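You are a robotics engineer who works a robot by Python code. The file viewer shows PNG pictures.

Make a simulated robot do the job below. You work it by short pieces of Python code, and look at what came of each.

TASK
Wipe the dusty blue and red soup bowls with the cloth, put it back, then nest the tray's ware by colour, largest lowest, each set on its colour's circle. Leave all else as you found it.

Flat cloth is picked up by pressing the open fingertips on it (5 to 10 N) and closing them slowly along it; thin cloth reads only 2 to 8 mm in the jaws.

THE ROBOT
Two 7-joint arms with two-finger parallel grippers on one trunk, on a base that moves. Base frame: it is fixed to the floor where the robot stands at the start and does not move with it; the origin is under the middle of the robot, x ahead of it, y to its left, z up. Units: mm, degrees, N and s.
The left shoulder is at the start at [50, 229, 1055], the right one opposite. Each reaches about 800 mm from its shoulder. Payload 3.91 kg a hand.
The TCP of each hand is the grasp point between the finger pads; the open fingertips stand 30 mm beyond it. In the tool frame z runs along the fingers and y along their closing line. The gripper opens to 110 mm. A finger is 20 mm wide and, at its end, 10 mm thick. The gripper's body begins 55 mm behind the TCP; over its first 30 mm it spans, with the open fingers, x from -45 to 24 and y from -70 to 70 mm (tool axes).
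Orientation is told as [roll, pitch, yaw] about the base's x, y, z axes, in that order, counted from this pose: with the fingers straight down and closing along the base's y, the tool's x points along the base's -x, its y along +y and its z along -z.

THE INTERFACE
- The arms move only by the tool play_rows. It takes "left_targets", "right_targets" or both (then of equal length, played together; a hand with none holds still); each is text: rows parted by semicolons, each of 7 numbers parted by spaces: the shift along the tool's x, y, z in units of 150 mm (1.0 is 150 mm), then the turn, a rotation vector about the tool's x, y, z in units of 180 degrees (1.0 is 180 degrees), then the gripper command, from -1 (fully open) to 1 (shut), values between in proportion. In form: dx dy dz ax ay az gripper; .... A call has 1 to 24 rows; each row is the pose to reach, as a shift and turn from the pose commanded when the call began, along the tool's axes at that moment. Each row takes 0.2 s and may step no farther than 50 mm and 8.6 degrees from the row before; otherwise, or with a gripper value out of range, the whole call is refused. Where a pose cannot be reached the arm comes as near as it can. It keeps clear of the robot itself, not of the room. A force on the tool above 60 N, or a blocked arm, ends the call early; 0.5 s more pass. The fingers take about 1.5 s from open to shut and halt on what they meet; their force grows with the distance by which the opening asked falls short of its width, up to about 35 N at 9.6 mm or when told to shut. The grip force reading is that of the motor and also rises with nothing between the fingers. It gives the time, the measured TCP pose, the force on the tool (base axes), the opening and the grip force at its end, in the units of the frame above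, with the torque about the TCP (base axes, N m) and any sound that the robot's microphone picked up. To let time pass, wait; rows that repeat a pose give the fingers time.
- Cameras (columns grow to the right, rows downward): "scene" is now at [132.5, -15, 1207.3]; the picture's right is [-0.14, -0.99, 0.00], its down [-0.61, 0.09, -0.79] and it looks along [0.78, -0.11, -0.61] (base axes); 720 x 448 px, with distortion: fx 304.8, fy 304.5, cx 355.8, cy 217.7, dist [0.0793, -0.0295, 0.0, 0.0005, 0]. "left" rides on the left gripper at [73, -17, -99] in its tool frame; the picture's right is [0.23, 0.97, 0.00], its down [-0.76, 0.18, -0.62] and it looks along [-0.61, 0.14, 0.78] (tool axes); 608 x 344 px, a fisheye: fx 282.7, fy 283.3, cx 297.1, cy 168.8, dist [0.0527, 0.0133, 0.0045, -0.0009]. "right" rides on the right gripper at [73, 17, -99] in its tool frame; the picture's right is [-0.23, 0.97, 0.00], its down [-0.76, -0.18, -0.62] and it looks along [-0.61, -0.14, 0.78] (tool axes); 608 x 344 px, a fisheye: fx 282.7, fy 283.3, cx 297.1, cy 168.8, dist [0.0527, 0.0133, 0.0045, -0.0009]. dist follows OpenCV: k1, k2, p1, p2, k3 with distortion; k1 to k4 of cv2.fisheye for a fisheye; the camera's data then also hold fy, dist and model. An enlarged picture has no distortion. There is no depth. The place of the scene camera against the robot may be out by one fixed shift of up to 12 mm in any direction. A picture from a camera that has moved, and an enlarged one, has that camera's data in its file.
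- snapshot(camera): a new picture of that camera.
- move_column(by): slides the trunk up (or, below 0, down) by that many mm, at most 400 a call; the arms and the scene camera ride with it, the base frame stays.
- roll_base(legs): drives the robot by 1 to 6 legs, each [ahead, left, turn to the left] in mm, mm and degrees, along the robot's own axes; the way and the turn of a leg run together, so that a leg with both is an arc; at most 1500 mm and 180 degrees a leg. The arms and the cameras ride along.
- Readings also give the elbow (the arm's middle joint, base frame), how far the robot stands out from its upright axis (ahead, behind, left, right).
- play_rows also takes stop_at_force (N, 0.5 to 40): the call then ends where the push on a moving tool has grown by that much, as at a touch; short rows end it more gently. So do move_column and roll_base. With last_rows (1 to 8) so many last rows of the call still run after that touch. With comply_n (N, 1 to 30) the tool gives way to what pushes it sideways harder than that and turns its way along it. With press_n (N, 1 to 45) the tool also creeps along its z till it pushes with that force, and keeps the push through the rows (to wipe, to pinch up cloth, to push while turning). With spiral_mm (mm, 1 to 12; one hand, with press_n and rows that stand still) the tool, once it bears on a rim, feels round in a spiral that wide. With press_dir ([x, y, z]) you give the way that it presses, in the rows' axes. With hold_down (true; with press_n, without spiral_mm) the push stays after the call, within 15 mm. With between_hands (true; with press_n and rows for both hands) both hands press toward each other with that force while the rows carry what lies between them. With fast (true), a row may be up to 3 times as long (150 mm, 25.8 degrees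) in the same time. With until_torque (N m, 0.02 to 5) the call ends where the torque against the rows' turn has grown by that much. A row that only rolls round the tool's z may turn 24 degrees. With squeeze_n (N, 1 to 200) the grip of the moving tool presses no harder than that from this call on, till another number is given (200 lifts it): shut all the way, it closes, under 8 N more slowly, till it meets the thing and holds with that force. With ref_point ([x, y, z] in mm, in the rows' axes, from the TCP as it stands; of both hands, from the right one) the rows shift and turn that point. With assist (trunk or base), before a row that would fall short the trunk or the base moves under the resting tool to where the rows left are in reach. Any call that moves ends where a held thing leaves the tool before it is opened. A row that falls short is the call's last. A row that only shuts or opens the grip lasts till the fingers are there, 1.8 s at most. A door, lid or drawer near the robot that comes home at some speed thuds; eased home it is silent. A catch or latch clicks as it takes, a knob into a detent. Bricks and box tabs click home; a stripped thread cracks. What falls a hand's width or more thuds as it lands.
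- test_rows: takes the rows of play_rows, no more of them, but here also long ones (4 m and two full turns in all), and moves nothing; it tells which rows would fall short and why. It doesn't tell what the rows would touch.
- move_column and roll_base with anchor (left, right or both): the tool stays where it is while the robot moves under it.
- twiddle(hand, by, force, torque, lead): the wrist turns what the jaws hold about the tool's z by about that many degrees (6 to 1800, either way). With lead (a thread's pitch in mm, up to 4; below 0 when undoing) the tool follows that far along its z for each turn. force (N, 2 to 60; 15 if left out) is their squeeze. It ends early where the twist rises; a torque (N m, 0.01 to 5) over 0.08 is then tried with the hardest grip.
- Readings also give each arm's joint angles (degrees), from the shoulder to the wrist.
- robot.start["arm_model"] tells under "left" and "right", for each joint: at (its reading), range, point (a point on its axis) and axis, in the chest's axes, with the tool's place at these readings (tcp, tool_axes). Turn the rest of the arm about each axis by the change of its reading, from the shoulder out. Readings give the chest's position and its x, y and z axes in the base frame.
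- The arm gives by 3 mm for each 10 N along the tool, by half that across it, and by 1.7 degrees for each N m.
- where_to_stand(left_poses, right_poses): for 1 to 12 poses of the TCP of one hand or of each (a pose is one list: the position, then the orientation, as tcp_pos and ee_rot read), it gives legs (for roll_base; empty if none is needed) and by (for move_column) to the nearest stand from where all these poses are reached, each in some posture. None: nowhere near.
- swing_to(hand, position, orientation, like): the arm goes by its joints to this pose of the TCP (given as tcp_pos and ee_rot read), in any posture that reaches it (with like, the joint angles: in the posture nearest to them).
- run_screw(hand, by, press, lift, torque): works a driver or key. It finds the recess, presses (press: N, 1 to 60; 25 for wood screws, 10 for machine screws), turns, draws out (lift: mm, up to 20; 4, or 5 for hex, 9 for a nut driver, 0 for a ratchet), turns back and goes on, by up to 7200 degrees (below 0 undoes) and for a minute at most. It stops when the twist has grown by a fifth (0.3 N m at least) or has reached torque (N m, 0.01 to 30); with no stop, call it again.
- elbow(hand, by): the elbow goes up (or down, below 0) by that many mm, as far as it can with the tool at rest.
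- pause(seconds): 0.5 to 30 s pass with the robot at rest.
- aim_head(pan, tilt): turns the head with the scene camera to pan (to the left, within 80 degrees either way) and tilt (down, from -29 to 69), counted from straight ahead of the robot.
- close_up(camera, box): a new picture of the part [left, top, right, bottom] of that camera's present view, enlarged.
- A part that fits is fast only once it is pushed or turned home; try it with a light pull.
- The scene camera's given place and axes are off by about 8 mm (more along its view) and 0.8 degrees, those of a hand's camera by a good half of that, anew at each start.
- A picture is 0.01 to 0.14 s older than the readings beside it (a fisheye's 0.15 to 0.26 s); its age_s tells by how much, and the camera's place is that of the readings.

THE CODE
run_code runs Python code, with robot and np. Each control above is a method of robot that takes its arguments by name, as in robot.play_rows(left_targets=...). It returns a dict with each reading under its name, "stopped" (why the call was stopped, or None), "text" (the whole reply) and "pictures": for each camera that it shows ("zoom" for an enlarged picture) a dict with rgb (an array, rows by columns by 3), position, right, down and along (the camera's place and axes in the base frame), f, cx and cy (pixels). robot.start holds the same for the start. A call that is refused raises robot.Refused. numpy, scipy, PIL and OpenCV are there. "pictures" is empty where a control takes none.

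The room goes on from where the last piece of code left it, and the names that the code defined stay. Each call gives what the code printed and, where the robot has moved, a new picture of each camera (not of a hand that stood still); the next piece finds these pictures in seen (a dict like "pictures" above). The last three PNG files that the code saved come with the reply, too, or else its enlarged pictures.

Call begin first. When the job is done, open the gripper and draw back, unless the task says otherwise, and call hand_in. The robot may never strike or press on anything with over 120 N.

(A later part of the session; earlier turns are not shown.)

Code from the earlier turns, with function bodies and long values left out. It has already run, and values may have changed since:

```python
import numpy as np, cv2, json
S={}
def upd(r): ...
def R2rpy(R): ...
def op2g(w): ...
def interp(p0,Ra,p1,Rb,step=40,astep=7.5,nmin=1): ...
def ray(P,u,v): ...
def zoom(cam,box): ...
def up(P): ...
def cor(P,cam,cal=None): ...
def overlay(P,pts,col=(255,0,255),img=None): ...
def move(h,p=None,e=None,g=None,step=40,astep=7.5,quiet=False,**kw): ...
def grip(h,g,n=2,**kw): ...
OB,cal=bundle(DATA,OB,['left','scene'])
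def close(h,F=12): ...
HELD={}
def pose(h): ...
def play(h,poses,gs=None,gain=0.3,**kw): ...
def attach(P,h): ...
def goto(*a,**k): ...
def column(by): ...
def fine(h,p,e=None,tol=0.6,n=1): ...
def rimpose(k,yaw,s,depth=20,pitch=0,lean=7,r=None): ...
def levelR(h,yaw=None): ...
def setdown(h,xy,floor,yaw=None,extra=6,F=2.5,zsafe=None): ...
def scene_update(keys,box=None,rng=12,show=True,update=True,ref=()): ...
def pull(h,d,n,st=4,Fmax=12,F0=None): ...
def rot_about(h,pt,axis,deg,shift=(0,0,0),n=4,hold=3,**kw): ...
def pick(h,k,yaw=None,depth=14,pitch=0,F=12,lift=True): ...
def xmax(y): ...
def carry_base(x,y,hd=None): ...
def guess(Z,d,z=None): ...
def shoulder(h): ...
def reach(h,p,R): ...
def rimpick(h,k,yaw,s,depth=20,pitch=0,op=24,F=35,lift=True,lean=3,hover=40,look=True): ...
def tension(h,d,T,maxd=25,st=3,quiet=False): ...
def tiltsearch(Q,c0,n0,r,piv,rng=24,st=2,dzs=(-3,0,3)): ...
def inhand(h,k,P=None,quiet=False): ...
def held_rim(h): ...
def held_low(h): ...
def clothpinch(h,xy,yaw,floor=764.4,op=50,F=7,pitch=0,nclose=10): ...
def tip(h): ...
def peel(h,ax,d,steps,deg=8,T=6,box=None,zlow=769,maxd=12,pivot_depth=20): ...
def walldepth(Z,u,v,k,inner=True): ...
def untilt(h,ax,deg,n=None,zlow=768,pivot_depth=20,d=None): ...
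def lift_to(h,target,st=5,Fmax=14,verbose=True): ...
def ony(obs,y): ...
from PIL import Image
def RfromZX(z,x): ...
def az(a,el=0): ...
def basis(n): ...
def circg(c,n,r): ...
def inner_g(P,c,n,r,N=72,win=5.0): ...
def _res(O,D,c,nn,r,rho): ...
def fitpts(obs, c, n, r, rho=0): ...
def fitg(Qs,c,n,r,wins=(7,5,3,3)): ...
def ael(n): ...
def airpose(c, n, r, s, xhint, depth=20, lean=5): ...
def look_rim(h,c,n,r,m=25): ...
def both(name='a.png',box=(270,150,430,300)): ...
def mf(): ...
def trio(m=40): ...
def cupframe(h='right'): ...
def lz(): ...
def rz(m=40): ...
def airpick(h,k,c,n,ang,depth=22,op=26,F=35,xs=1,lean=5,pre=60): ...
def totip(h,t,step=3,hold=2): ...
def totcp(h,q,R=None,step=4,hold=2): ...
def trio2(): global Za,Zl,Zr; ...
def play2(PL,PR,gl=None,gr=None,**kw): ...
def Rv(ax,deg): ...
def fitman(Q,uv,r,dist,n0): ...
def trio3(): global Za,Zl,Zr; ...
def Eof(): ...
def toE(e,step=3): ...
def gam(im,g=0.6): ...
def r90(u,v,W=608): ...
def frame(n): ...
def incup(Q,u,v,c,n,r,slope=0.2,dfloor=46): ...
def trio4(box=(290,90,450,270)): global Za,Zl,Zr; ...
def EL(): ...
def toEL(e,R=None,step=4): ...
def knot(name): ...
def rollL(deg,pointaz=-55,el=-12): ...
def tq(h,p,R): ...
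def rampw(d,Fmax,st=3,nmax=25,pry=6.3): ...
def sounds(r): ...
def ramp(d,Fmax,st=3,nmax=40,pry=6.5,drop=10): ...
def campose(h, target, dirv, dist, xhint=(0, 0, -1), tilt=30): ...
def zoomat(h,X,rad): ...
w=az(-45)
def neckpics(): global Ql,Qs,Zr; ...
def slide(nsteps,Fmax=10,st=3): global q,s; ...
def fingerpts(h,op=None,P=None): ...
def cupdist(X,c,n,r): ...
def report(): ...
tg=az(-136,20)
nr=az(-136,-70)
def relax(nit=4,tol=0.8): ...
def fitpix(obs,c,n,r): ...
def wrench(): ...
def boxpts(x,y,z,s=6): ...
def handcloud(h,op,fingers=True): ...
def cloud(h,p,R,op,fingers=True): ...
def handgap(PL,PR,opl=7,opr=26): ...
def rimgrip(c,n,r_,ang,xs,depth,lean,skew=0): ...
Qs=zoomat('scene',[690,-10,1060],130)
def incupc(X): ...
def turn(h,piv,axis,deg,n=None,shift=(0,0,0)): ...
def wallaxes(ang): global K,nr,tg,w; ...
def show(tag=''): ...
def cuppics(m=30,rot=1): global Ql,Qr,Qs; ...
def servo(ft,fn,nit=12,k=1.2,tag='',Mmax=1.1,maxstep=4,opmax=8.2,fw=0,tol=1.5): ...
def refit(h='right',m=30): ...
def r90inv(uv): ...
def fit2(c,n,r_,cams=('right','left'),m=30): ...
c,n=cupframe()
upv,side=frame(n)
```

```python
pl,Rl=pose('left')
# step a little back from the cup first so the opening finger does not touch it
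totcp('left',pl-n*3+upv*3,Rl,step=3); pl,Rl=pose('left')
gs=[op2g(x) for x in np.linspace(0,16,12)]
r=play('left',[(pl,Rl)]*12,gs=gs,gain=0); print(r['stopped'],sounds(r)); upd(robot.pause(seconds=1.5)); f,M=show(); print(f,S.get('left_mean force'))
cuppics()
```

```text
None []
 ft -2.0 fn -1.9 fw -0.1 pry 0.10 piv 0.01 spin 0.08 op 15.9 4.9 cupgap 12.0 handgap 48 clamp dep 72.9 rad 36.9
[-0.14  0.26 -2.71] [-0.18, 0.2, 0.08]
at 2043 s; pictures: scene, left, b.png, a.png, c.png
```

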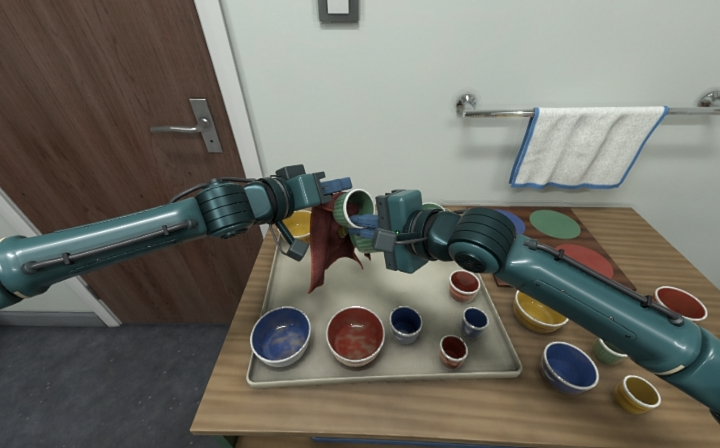

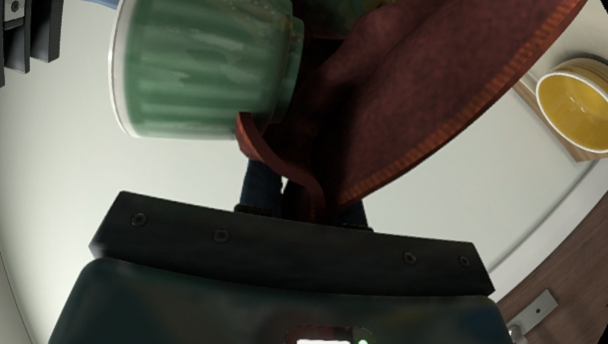

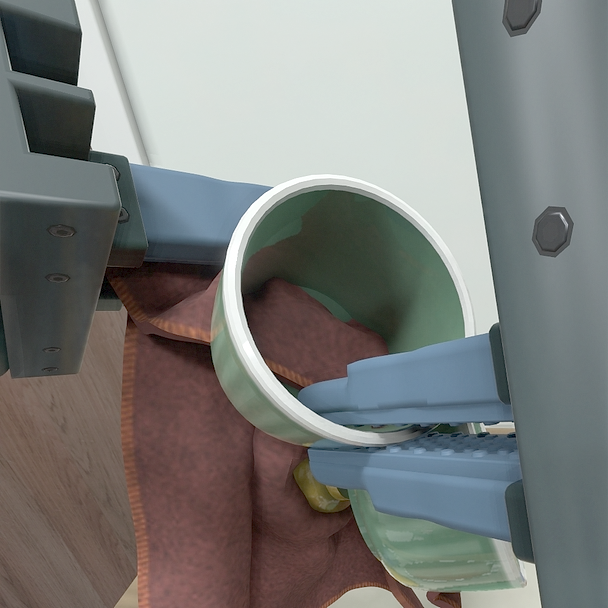

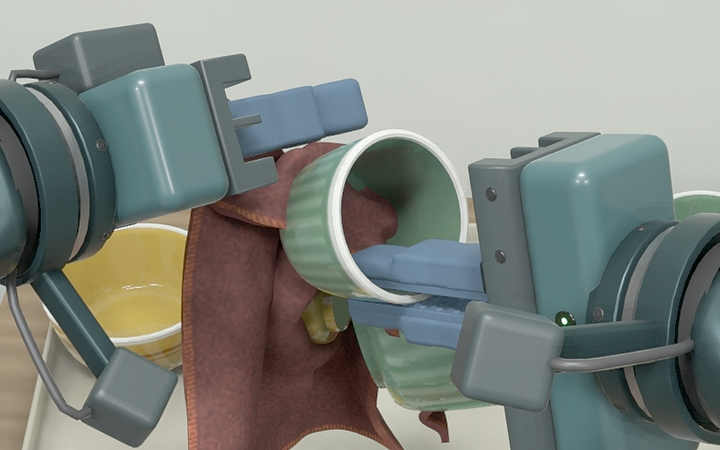

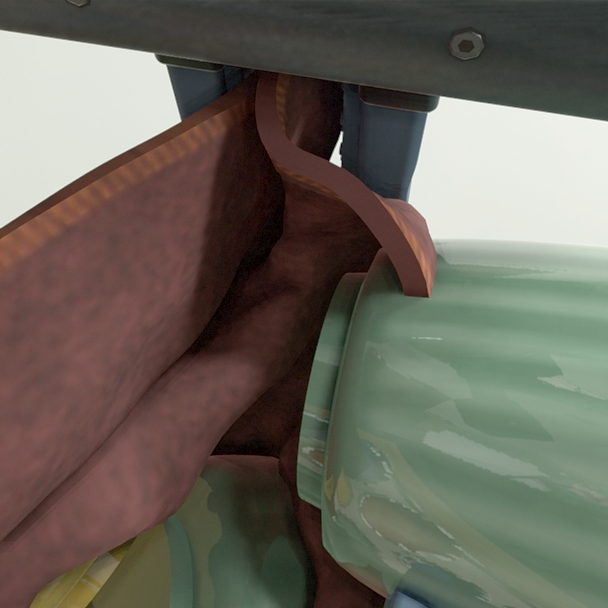

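```python
pl,Rl=pose('left')
totcp('left',pl+Rl@[3,0,-25],Rl,step=3); cuppics()
```

```text
at 2045 s; pictures: scene, left, b.png, a.png, c.png
```

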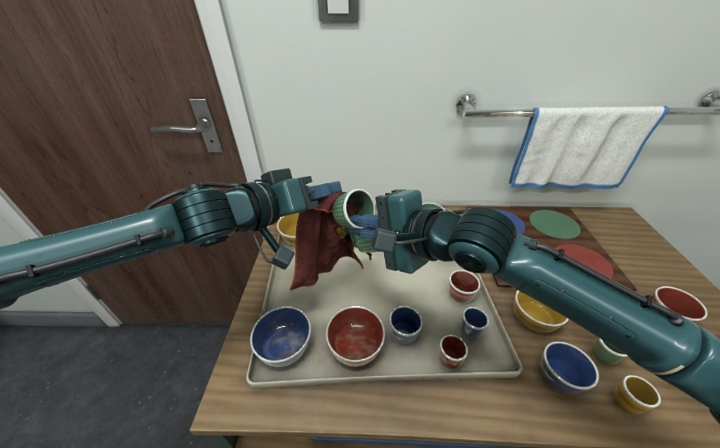

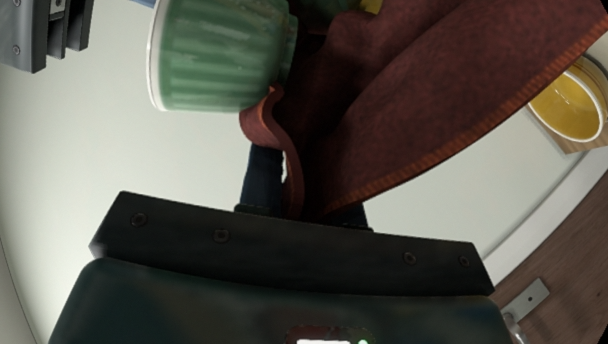

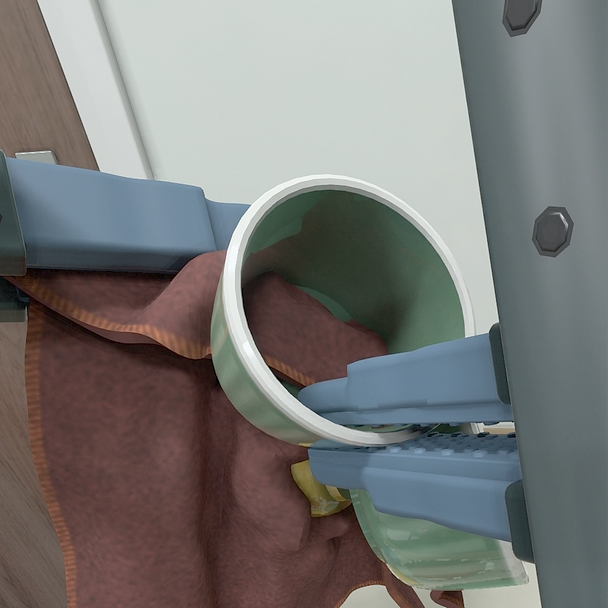

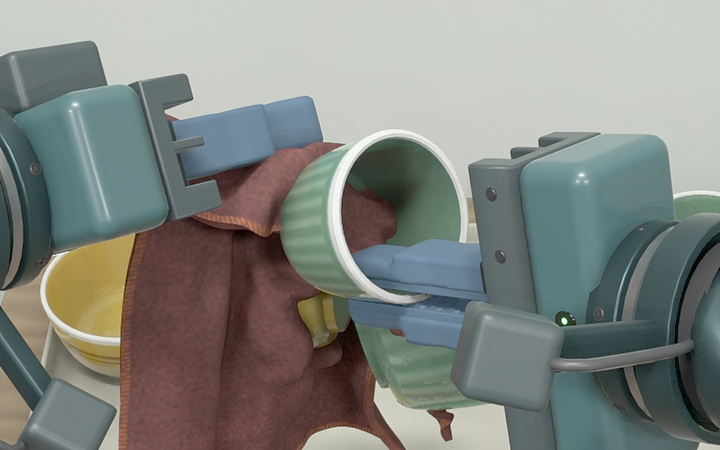

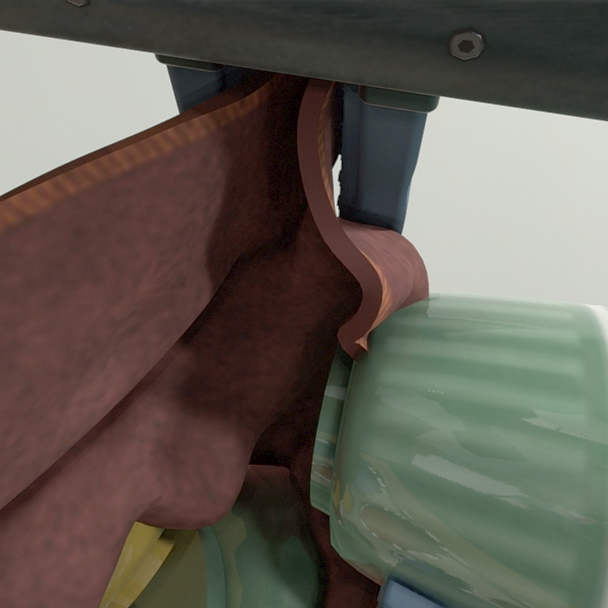

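```python
pl,Rl=pose('left'); c,n=cupframe(); show()
for pit in (8,12,16):
    for op_ in (20,26):
        for back in (0,5):
            piv=pl+Rl@[0,0,-55]; Q_=Rv(Rl[:,1],pit); p2=piv+Q_@(pl-piv)+Rl@[3,0,-back]; R2=Q_@Rl
            print(pit,op_,back,'tipshift',(Rl.T@(p2+30*R2[:,2]-pl-30*Rl[:,2])).round(0),'gap %.1f'%cupdist(cloud('left',p2,R2,op_),c,n,30.5)[0].min(),'hand %.0f'%handgap((p2,R2),pose('right'),op_,5))
```

```text
ft -1.9 fn -2.0 fw -0.3 pry 0.12 piv -0.01 spin 0.10 op 15.9 4.9 cupgap 10.5 handgap 47 clamp dep 72.0 rad 36.9
8 20 0 tipshift [15. -0. -1.] gap -2.3 hand 32
8 20 5 tipshift [15. -0. -6.] gap -2.4 hand 32
8 26 0 tipshift [15. -0. -1.] gap -4.1 hand 31
8 26 5 tipshift [15. -0. -6.] gap -4.7 hand 31
12 20 0 tipshift [21. -0. -2.] gap -4.0 hand 27
12 20 5 tipshift [21. -0. -7.] gap -3.1 hand 27
12 26 0 tipshift [21. -0. -2.] gap -5.8 hand 25
12 26 5 tipshift [21. -0. -7.] gap -6.1 hand 26
16 20 0 tipshift [26. -0. -3.] gap -5.9 hand 22
16 20 5 tipshift [26. -0. -8.] gap -3.8 hand 22
16 26 0 tipshift [26. -0. -3.] gap -6.5 hand 21
16 26 5 tipshift [26. -0. -8.] gap -6.5 hand 21
at 2046 s; pictures: scene
```

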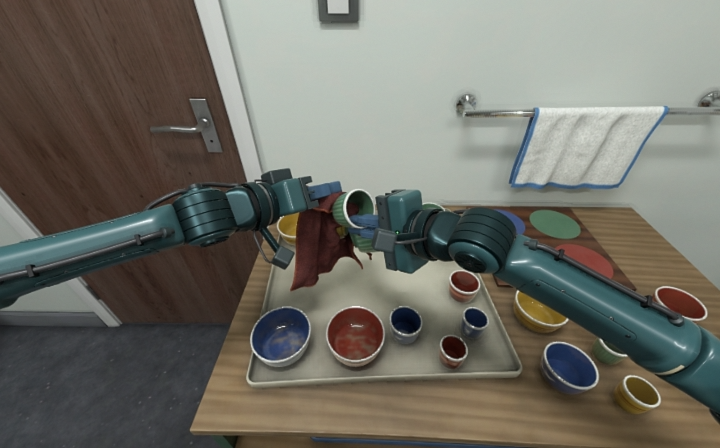

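```python
piv=pl+Rl@[0,0,10]; Q_=Rv(Rl[:,1],-6); p2=piv+Q_@(pl-piv)+Rl@[5,4,-3]; R2=Q_@Rl
print('gap %.1f'%cupdist(cloud('left',p2,R2,22),c,n,30.5)[0].min(),'hand %.0f'%handgap((p2,R2),pose('right'),22,5))
grip('left',op2g(21),n=2); totcp('left',p2,R2,step=2); show()
Ql=attach(zoom('left',[170,0,430,240]),'left'); A=gam(up(Ql))
close('left',35); show(); cuppics()
Image.fromarray(np.hstack([A,gam(up(Ql))])).save('c.png')
```

```text
gap 5.0 hand 40
 ft -1.7 fn -2.0 fw -0.2 pry 0.17 piv 0.01 spin 0.05 op 21.1 4.9 cupgap 5.2 handgap 43 clamp dep 75.5 rad 31.5
left p=[725.6, 12.4, 1052.3] rot=[-72.5, -54.3, 34.1] F=[-0.8, -1.7, 0.7] open=4.8 gf=10.6
 ft -3.2 fn -2.0 fw 0.4 pry 0.21 piv 0.02 spin 0.07 op 4.8 4.9 cupgap 5.9 handgap 42 clamp dep 74.8 rad 31.3
at 2061 s; pictures: scene, left, b.png, a.png, c.png
```

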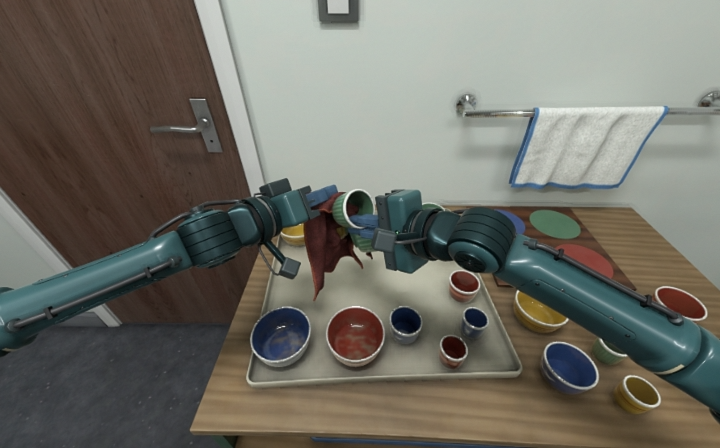

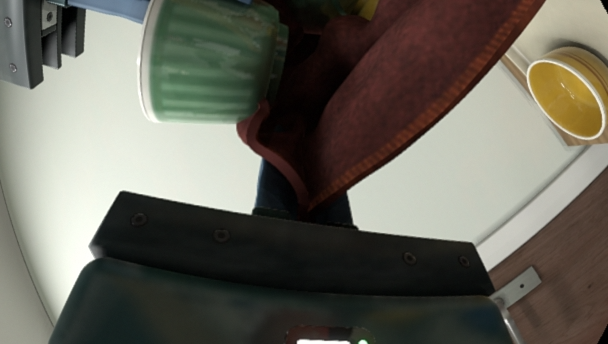

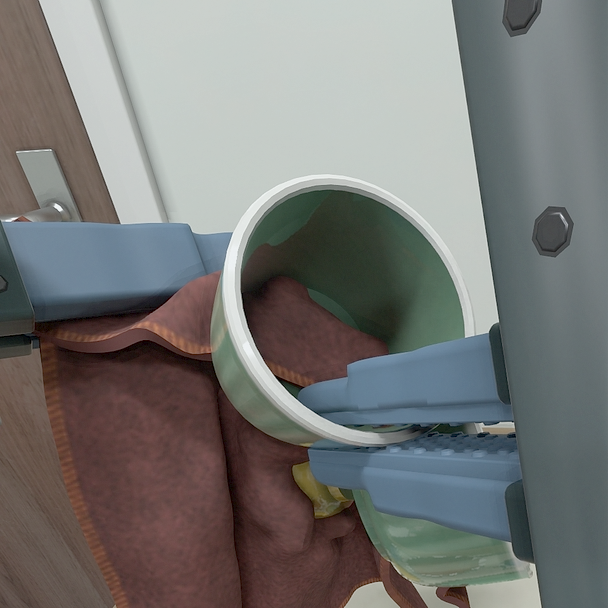

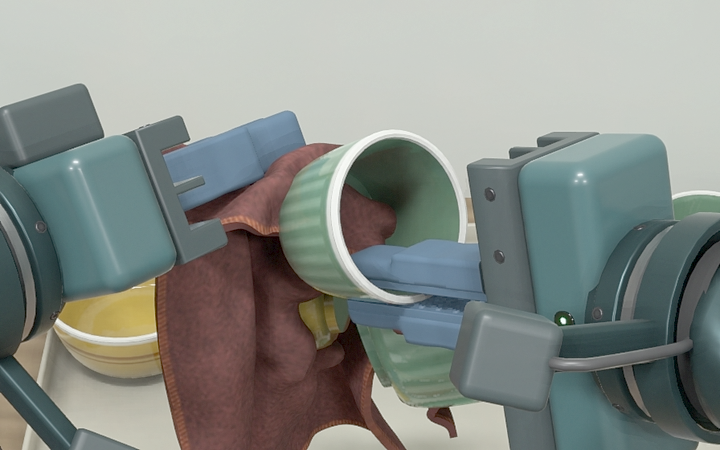

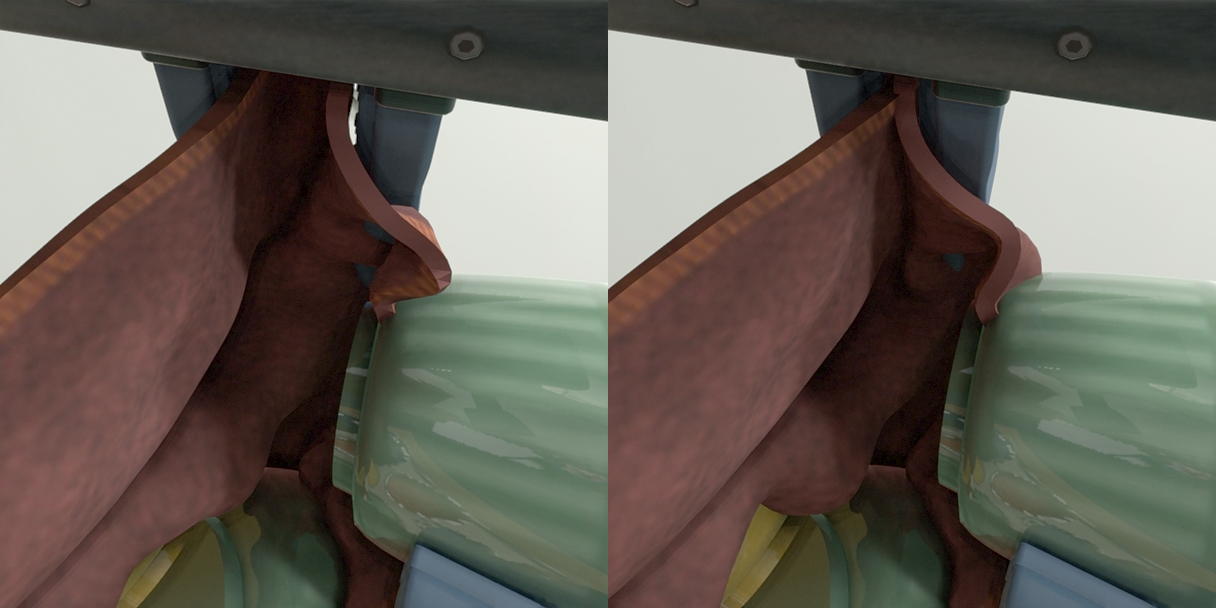

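```python
pl,Rl=pose('left'); r=play('left',[(pl,Rl)]*4,gs=[1]*4,gain=0,squeeze_n=200); print(S['left_opening'],S['left_grasp_force'] if 'left_grasp_force' in S else [ (k,S[k]) for k in S if 'gra' in k or 'grip' in k])
```

```text
4.8 11.0
at 2062 s; pictures: scene
```

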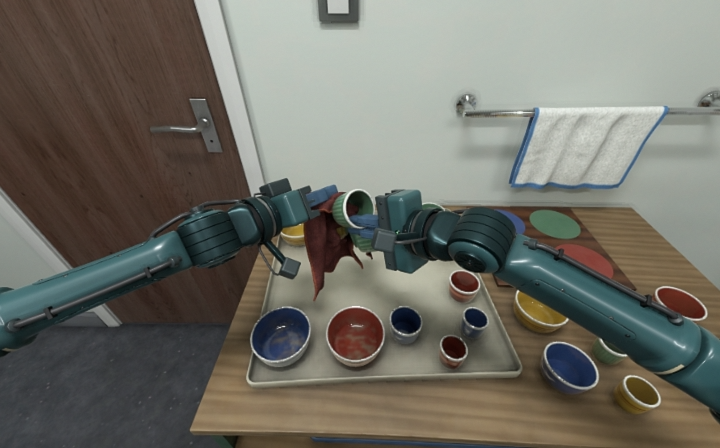

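```python
CLP=np.array([8,0,-48.]); pl,Rl=pose('left'); c,n=cupframe(); upv,side=frame(n); PRr=pose('right')
print('G',incupc(pl+Rl@CLP),'axes in cup (n,up,side)',(np.array([n,upv,side])@Rl).round(2))
def cuppt(dep,rad,ang):
    c,n=cupframe(); upv,side=frame(n); return c-dep*n+rad*(np.cos(np.radians(ang))*upv+np.sin(np.radians(ang))*side)
def gaps(p,R,op=5):
    c,n=cupframe(); return round(float(cupdist(cloud('left',p,R,op),c,n,OB[HELD['right']['k']][3])[0].min())),round(float(handgap((p,R),pose('right'),op,5)))
for ang in (320,335,350):
  for pit in (0,15,30):
    Rn=Rv(Rl[:,1],pit)@Rl
    print(ang,pit,[gaps(cuppt(dep,rad,ang)-Rn@CLP,Rn) for dep,rad in ((30,80),(10,68),(-15,72),(-35,80),(-40,110))])
```

```text
G [ 68.8  72.1 -57.4] axes in cup (n,up,side) [[ 0.04 -0.99 -0.09]
 [-0.99 -0.03 -0.15]
 [-0.14 -0.1   0.98]]
320 0 [(21, 47), (10, 35), (11, 22), (16, 3), (37, 22)]
320 15 [(6, 42), (-3, 35), (-3, 27), (13, 9), (21, 20)]
320 30 [(-14, 24), (-17, 15), (-6, 18), (13, 6), (21, 9)]
335 0 [(34, 38), (21, 24), (23, 20), (30, 3), (54, 3)]
335 15 [(21, 42), (10, 28), (11, 23), (16, 8), (37, 27)]
335 30 [(6, 39), (-3, 30), (-3, 26), (14, 8), (23, 20)]
350 0 [(29, 34), (23, 18), (27, 20), (35, 4), (45, 8)]
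350 15 [(34, 37), (21, 22), (23, 24), (29, 5), (54, 22)]
350 30 [(21, 41), (10, 26), (11, 26), (16, 14), (36, 33)]
at 2062 s; pictures: none, as the robot has not moved
```

```python
path=((30,80),(5,72),(-20,70),(-45,72),(-60,80),(-60,110))
res=[]
for ang in (305,320,335):
  for rol in (45,65,85):
    for pit in (-15,0,15):
      for yw in (0,-15):
        Rn=Rv(upv,yw)@Rv(-n,pit)@Rv(Rl[:,2],rol)@Rl
        g=np.array([gaps(cuppt(dep,rad,ang)-Rn@CLP,Rn) for dep,rad in path]); res.append((g.min(),ang,rol,pit,yw,g[:,0].tolist(),g[:,1].tolist()))
for x in sorted(res,reverse=True)[:10]: print(x)
```

```text
(np.int64(3), 335, 65, 0, -15, [20, 10, 19, 33, 42, 56], [45, 33, 14, 3, 4, 24])
(np.int64(3), 335, 45, 0, -15, [21, 12, 23, 34, 42, 59], [50, 38, 19, 3, 4, 28])
(np.int64(2), 335, 85, 0, -15, [18, 9, 11, 29, 43, 47], [41, 33, 11, 6, 2, 22])
(np.int64(2), 335, 65, 0, 0, [15, 11, 17, 34, 46, 54], [36, 23, 11, 2, 2, 21])
(np.int64(2), 335, 45, 15, -15, [8, 7, 19, 34, 45, 55], [47, 29, 8, 2, 8, 31])
(np.int64(2), 335, 45, 0, 0, [15, 13, 19, 32, 43, 55], [32, 24, 17, 2, 7, 31])
(np.int64(1), 335, 85, 0, 0, [14, 11, 13, 32, 46, 51], [41, 26, 19, 1, 2, 21])
(np.int64(1), 335, 65, 15, -15, [6, 3, 20, 34, 45, 59], [45, 27, 3, 1, 5, 28])
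(np.int64(1), 335, 45, 15, 0, [11, 1, 13, 25, 40, 46], [38, 30, 20, 3, 6, 29])
(np.int64(1), 335, 45, -15, 0, [6, 11, 21, 32, 36, 46], [27, 14, 9, 1, 2, 19])
at 2062 s; pictures: none, as the robot has not moved
```

```python
pl,Rl=pose('left'); totcp('left',pl+Rl@[-4,0,-3],Rl,step=3); grip('left',op2g(22),n=3)
pl,Rl=pose('left'); totcp('left',pl+Rl@[0,0,-22],Rl,step=3); show(); 
Qr=look_rim('right',c,n,30.5,m=45); A=gam(np.ascontiguousarray(np.rot90(Qr['rgb'],1)))
pl,Rl=pose('left'); totcp('left',pl+Rl@[0,0,-20],Rl,step=3); show(); cuppics(m=45)
Image.fromarray(np.hstack([A,gam(np.ascontiguousarray(np.rot90(Qr['rgb'],1)))])).save('b.png')
```

```text
ft -1.6 fn -2.1 fw -0.4 pry 0.14 piv 0.00 spin 0.13 op 21.5 4.9 cupgap 10.7 handgap 49 clamp dep 67.2 rad 96.3
 ft -1.5 fn -1.8 fw -0.5 pry 0.13 piv 0.02 spin 0.07 op 21.5 4.9 cupgap 20.7 handgap 52 clamp dep 65.0 rad 114.9
at 2070 s; pictures: scene, left, a.png, c.png, b.png
```

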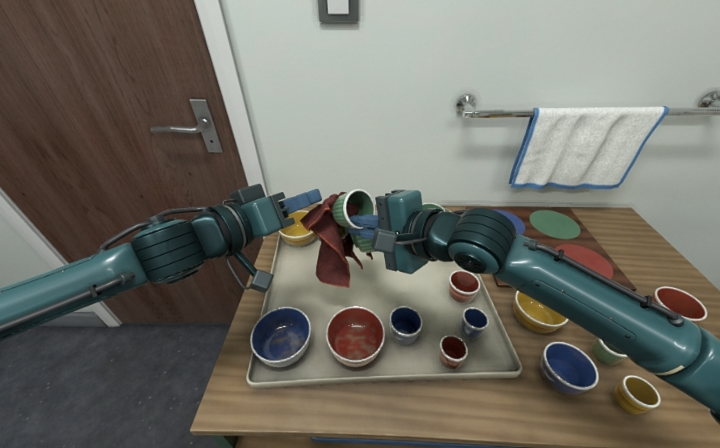

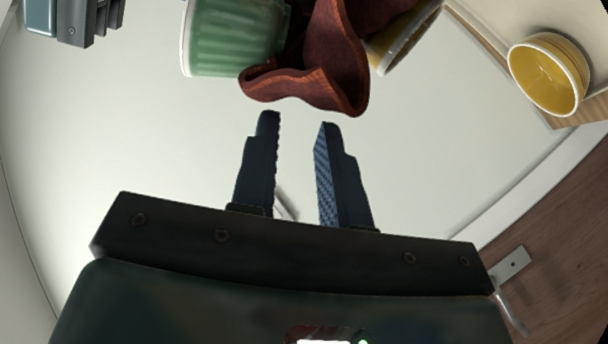

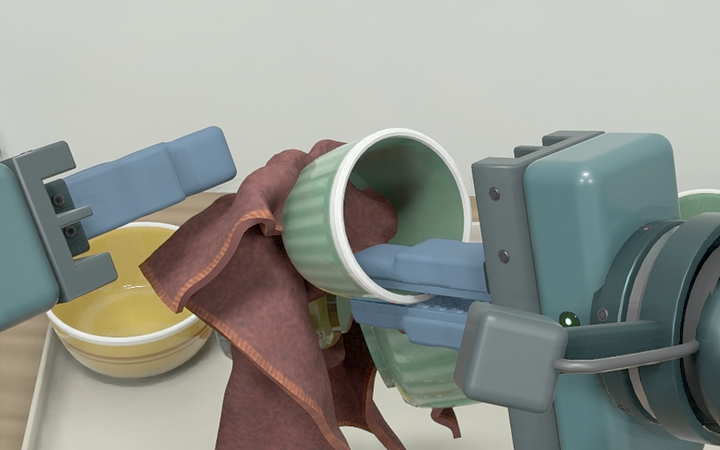

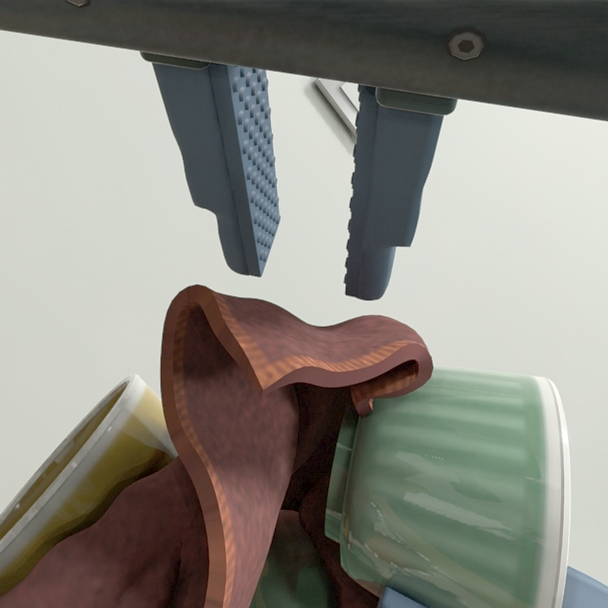

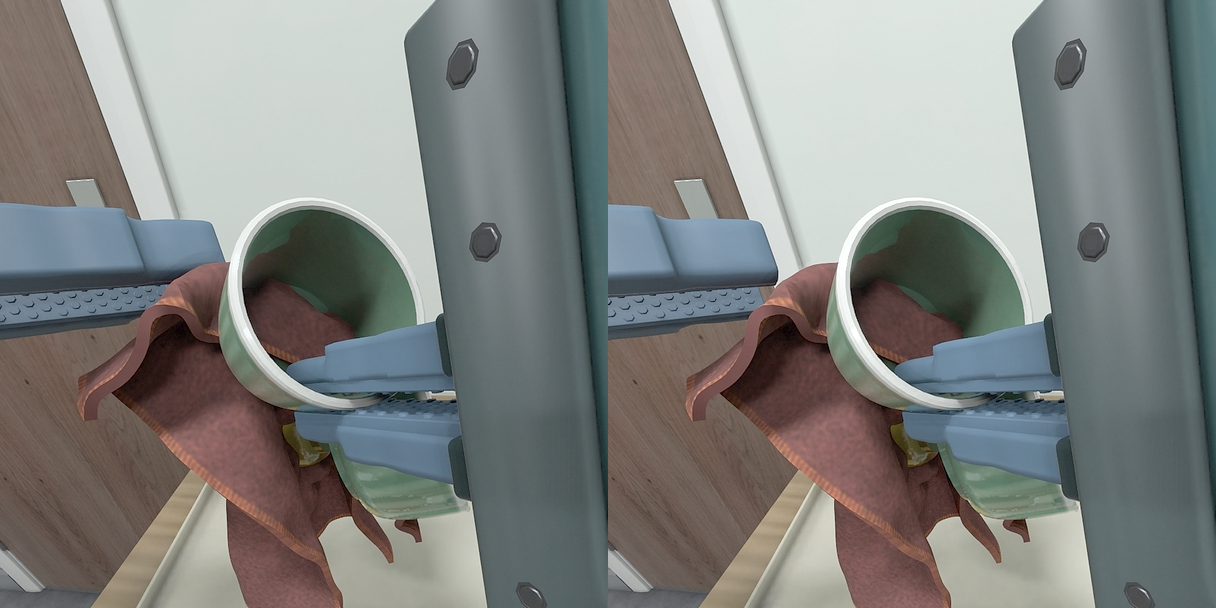

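```python
Qlc=cor(Ql,'left'); L=lambda u_,v_:(607-u_,607-v_)
pts={'corner':[(Qs,(176,308)),(Qlc,L(262,388)),(Qr,r90(89,418))],
     'hump':[(Qs,(258,217)),(Qlc,L(420,356)),(Qr,r90(168,305))],
     'mid':[(Qs,(226,252)),(Qlc,L(345,375)),(Qr,r90(133,362))],
     'backfold':[(Qs,(141,266)),(Qlc,L(190,290)),(Qr,r90(138,340))]}
def tri3(obs):
    A=np.zeros((3,3)); b=np.zeros(3); rs=[]
    for Q_,uv_ in obs:
        o,d=ray(Q_,*uv_); M_=np.eye(3)-np.outer(d,d); A+=M_; b+=M_@o; rs.append((o,d))
    X=np.linalg.solve(A,b); return X,[round(float(np.linalg.norm(np.cross(X-o,d))),1) for o,d in rs]
B_=np.array([-n,upv,side]); P3={}
for k_,o_ in pts.items():
    X,e=tri3(o_); P3[k_]=X; print(k_,X,e,'dep,up,side',B_@(X-c))
pl,Rl=pose('left'); print('tip',B_@(tip('left')-c))
```

```text
corner [ 666.93   28.98 1027.55] [0.8, 0.8, 1.6] dep,up,side [ 65.97   3.32 -66.94]
hump [ 683.37   -1.5  1058.95] [0.5, 1.1, 0.7] dep,up,side [ 39.18  23.56 -34.41]
mid [ 678.64   12.05 1042.95] [2.5, 0.4, 2.4] dep,up,side [ 53.63  13.75 -46.94]
backfold [ 705.21   42.92 1028.41] [10.4, 1.4, 9.8] dep,up,side [ 95.83  23.17 -47.57]
tip [ 72.78  45.42 -26.89]
at 2070 s; pictures: none, as the robot has not moved
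```

```python
def cw(v):
    c,n=cupframe(); upv,side=frame(n); return np.array([-n,upv,side]).T@np.array(v,float)
zt=cw([0,0.27,0.96]); Rt=RfromZX(zt/np.linalg.norm(zt),cw([1,0,0])); T=c+cw([61,21.5,-30]); pt=T-30*Rt[:,2]
print(pt,R2rpy(Rt),ael(Rt[:,2]),'gaps',gaps(pt,Rt,30),'low z',cloud('left',pt-60*Rt[:,2],Rt,30)[:,2].min())
pl,Rl=pose('left'); p1=pl-Rl[:,2]*45; pre=pt-62*Rt[:,2]
print([gaps(*q,30) for q in interp(p1,Rl,pre,Rt,10,10)])
print(tq('left',pre,Rt))
```

```text
[ 673.72   24.49 1038.7 ] [ 105.71  -32.22 -131.59] [-33.1  13.2] gaps (0, 20) low z 907.4648038098808
[(54, 75), (52, 72), (52, 70), (52, 69), (52, 70), (52, 69), (53, 69), (55, 69), (58, 69), (61, 69)]
every row is in reach
at 2070 s; pictures: scene
```

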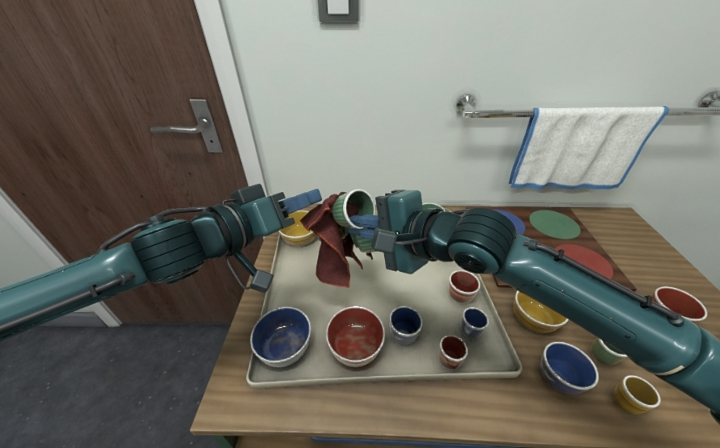

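```python
T=c+cw([62,21,-32]); pt=T-30*Rt[:,2]; pre=pt-55*Rt[:,2]
move('left',p1,Rl,g=op2g(30),step=10,quiet=True); r=move('left',pre,Rt,step=10,astep=6); print(S['left_joint angles'])
upd(robot.pause(seconds=0.5)); cuppics(m=45)
fp=np.vstack([pt+np.array([(x,sg*15,z) for x in (-10,10) for z in np.arange(-20,31,5)])@Rt.T for sg in (1,-1)])
Image.fromarray(gam(np.ascontiguousarray(np.rot90(overlay(Qr,fp),1)))).save('b.png')
Ql=attach(zoom('left',[150,0,450,240]),'left'); Image.fromarray(gam(np.ascontiguousarray(np.rot90(overlay(cor(Ql,'left'),fp),1)))).save('c.png')
```

```text
left p=[627.3, 54.6, 1025.7] rot=[105.6, -31.9, -131.5] F=[0.8, 0.5, 0.3] open=29.6 gf=0.0
[19.2, 49.1, -56.3, 118.1, -84.4, -29.3, 67.5]
at 2076 s; pictures: scene, left, a.png, b.png, c.png
```

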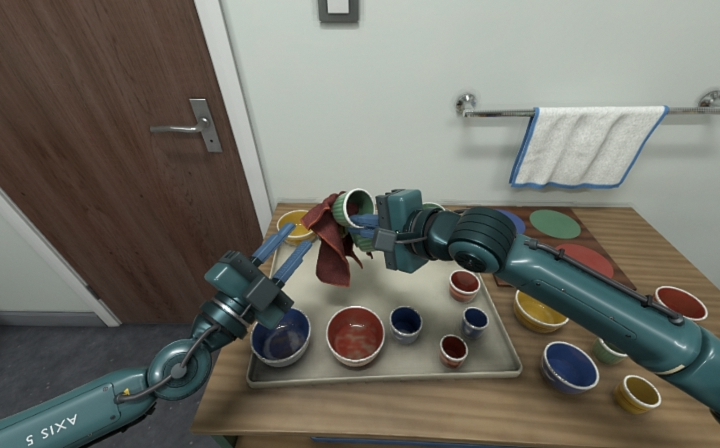

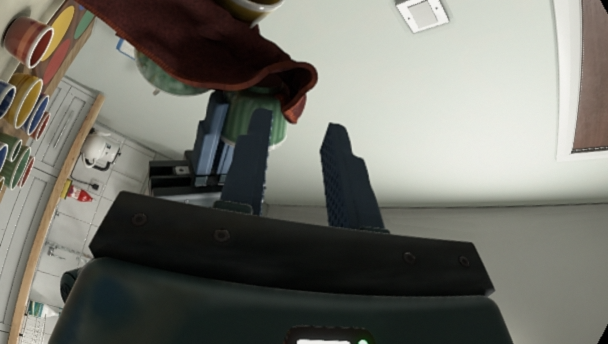

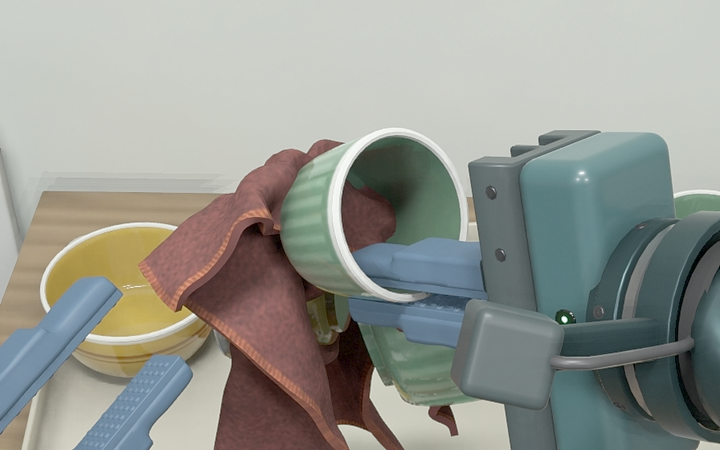

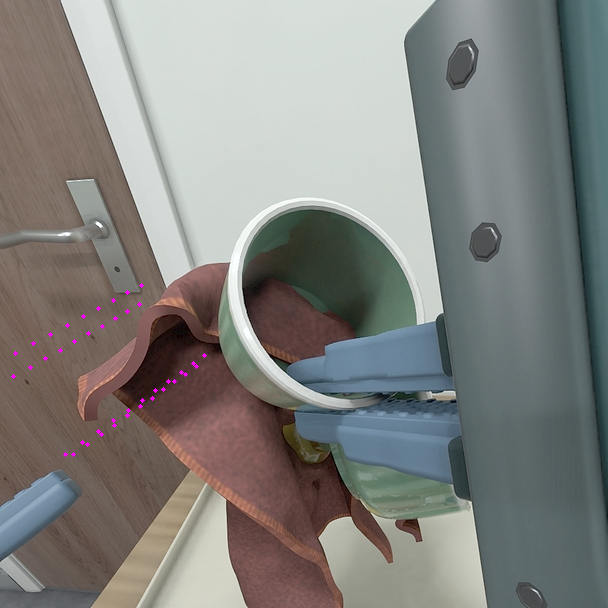

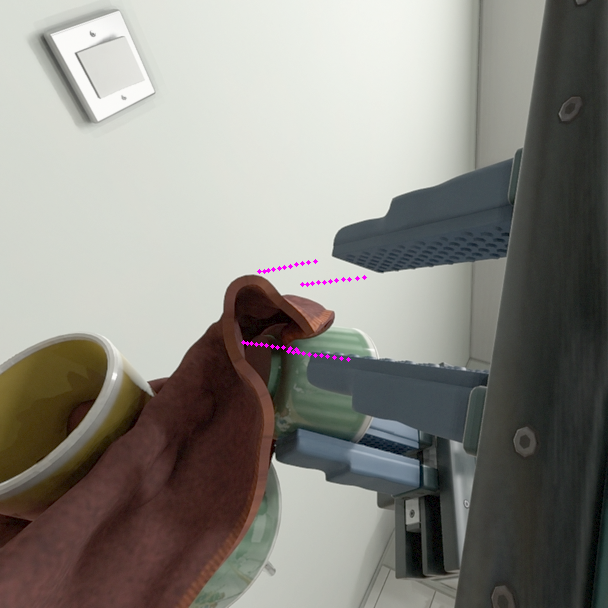

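```python
totcp('left',pt,Rt,step=4); CLP=np.array([0,0,22.]); show()
close('left',35); show(); cuppics(m=45)
```

```text
ft -2.0 fn -2.0 fw -0.4 pry 0.13 piv 0.00 spin 0.07 op 29.6 4.9 cupgap 3.6 handgap 30 clamp dep 63.5 rad 45.0
left p=[672.2, 27.4, 1035.9] rot=[105.6, -32.0, -131.7] F=[0.1, -0.4, 0.3] open=2.5 gf=35.8
 ft -1.8 fn -1.9 fw -0.5 pry 0.13 piv -0.03 spin 0.11 op 2.5 4.9 cupgap 8.3 handgap 30 clamp dep 63.8 rad 44.9
at 2083 s; pictures: scene, left, b.png, a.png, c.png
```

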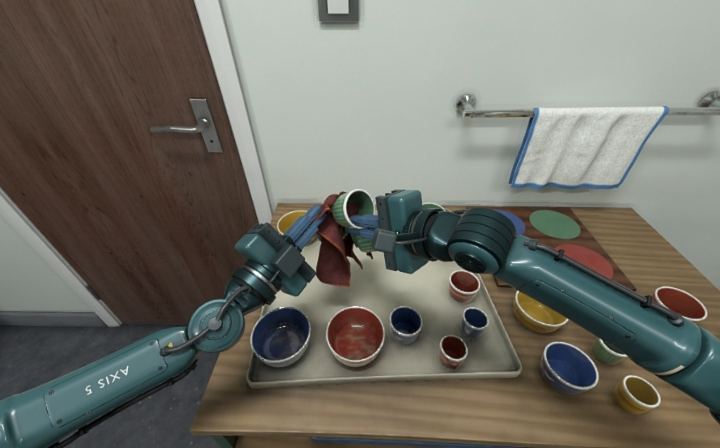

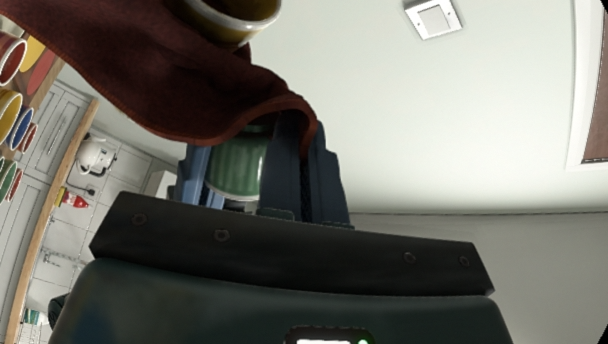

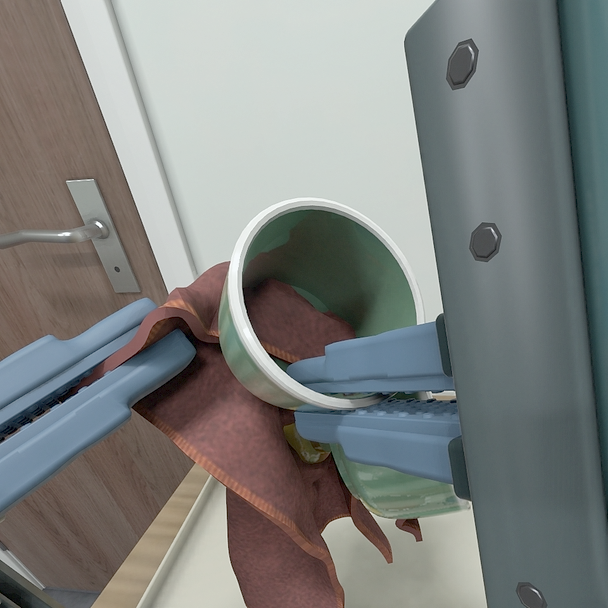

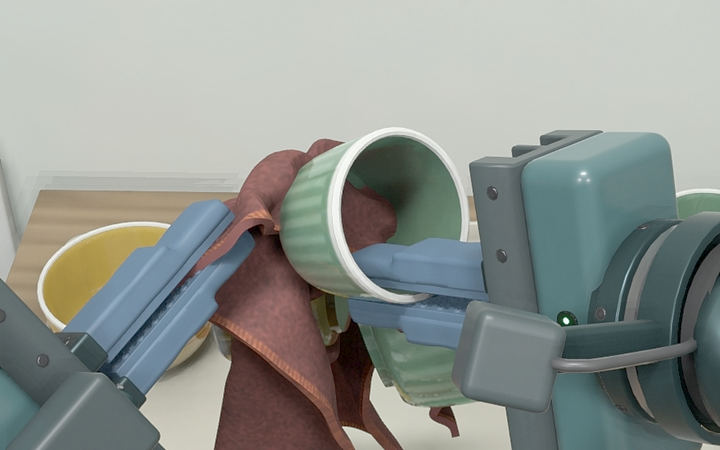

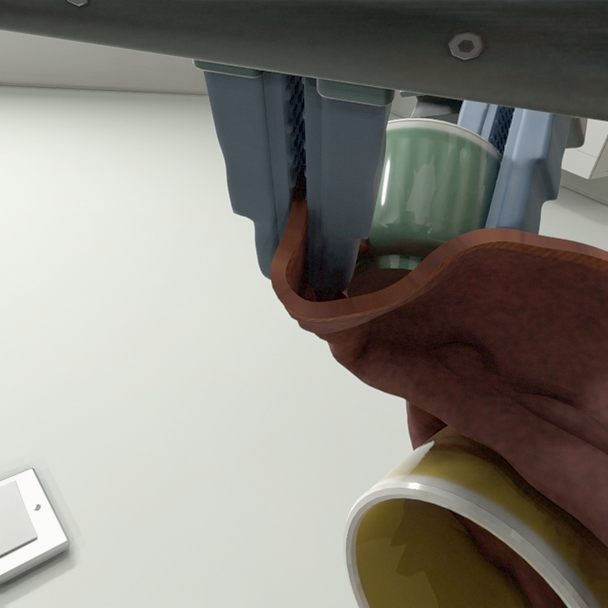

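```python
LMIN=1.3
def servo(ft,fn,nit=12,k=1.2,tag='',Mmax=1.1,maxstep=4,opmax=6.8,fw=0,tol=1.5,mingap=4):
    for i in range(nit):
        f,M=show(tag); e=ft*tg+fn*nr+fw*w-f
        if np.linalg.norm(e)<tol: return True
        if np.linalg.norm(M)>Mmax or S['right_opening']>opmax or S['left_opening']<LMIN: print('limit'); return False
        dl=e*k; dl*=min(1,maxstep/np.linalg.norm(dl)); p,R=pose('left')
        g0=gaps(p,R,3); g1=gaps(p+dl,R,3)
        if g1[0]<mingap and g1[0]<=g0[0]: dl=dl+nr*(mingap-g1[0])
        if g1[1]<8 and g1[1]<g0[1]: print('hands near',g1); return False
        r=play('left',[(p+dl,R)]*2,gain=0)
        if r['stopped']: print(r['stopped']); return False
    return True
c,n=cupframe(); pl,Rl=pose('left')
sgn=np.sign(np.cross(n,upv)@side)
Q_=Rv(n,sgn*32); p2=c+Q_@(pl-c)+n*22; R2=Q_@Rl; print(incupc(p2+R2@CLP),gaps(p2,R2,3),tq('left',p2,R2))
turn('left',c,n,sgn*32,shift=n*22); wallaxes(335); show(); cuppics(m=45)
```

```text
[ 40.4  44.1 -33.3] (3, 34) every row is in reach
 ft -0.9 fn -1.6 fw 0.7 pry 0.08 piv 0.00 spin 0.12 op 2.5 4.9 cupgap 4.1 handgap 32 clamp dep 39.6 rad 44.7
at 2088 s; pictures: scene, left, b.png, a.png, c.png
```

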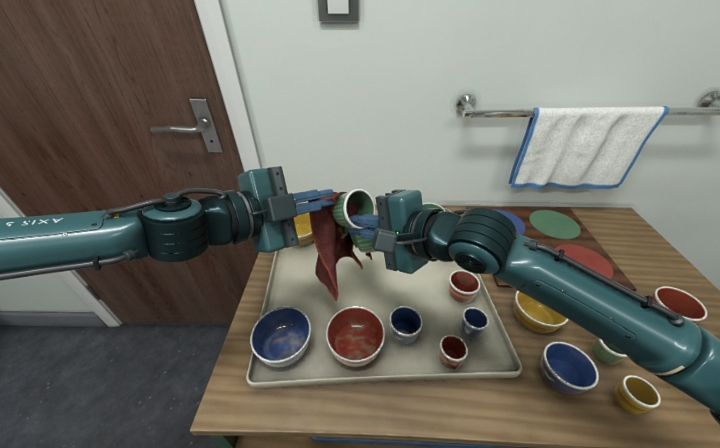

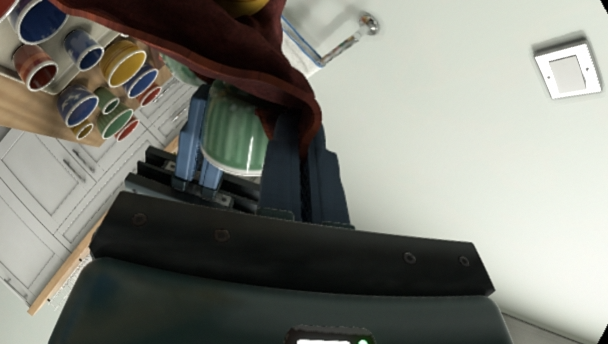

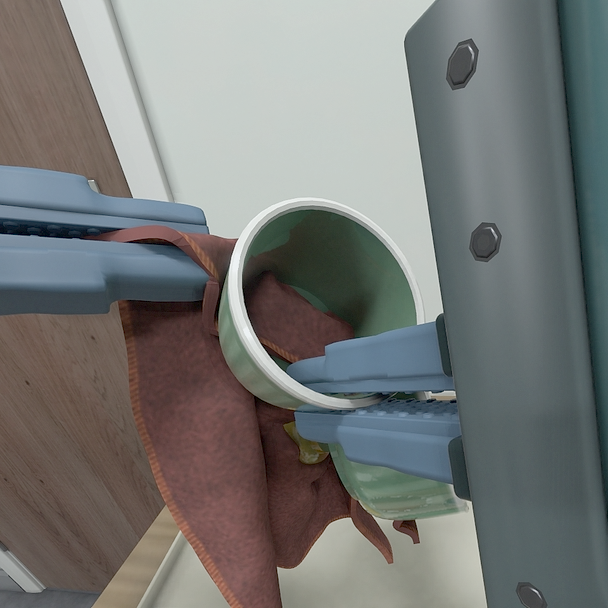

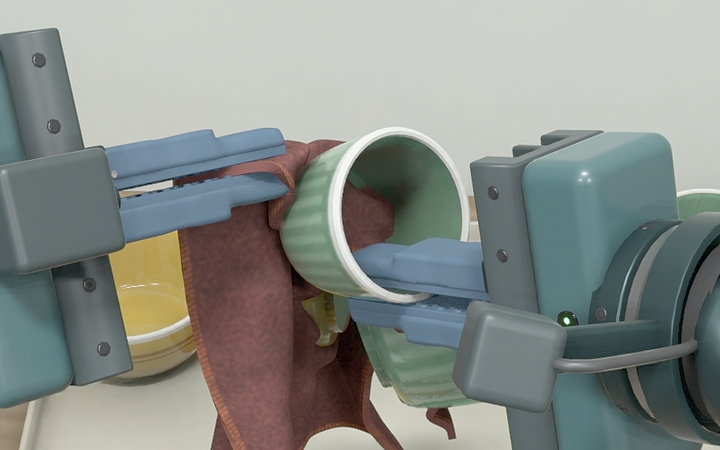

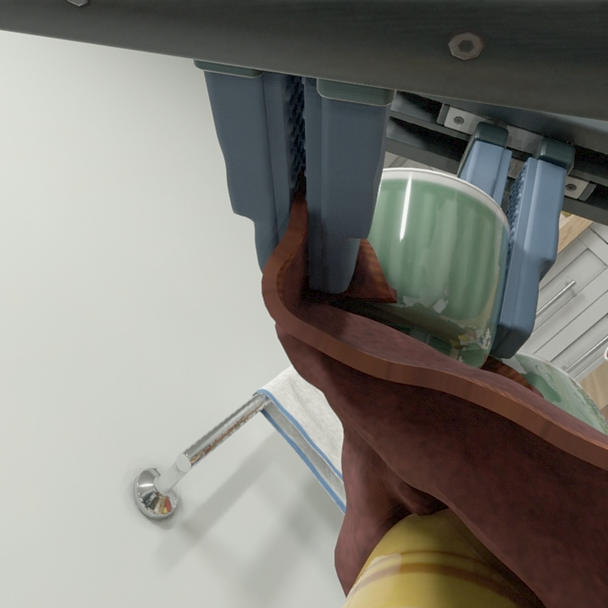

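```python
ok=servo(7,4,nit=8,tag='a'); cuppics(m=45)
```

```text
a ft -1.1 fn -1.8 fw 0.5 pry 0.10 piv 0.03 spin 0.08 op 2.5 4.9 cupgap 4.1 handgap 32 clamp dep 39.7 rad 44.8
a ft 0.2 fn -0.8 fw 0.0 pry 0.04 piv 0.08 spin 0.10 op 2.5 4.9 cupgap 5.2 handgap 34 clamp dep 37.0 rad 46.4
a ft 1.5 fn -0.1 fw -0.3 pry -0.02 piv 0.05 spin 0.13 op 2.5 4.9 cupgap 8.7 handgap 38 clamp dep 34.9 rad 50.4
a ft 3.1 fn 1.4 fw -0.6 pry -0.11 piv 0.13 spin 0.15 op 2.5 4.9 cupgap 10.1 handgap 39 clamp dep 33.4 rad 52.1
a ft 4.4 fn 2.4 fw -0.6 pry -0.20 piv 0.14 spin 0.12 op 2.5 4.9 cupgap 10.4 handgap 39 clamp dep 32.5 rad 52.5
a ft 5.3 fn 3.2 fw -0.5 pry -0.20 piv 0.17 spin 0.15 op 2.5 4.9 cupgap 11.4 handgap 40 clamp dep 30.1 rad 53.8
a ft 6.4 fn 3.8 fw -0.2 pry -0.22 piv 0.22 spin 0.11 op 2.5 4.9 cupgap 12.4 handgap 40 clamp dep 30.4 rad 54.6
at 2102 s; pictures: scene, right, left, b.png, a.png, c.png
```

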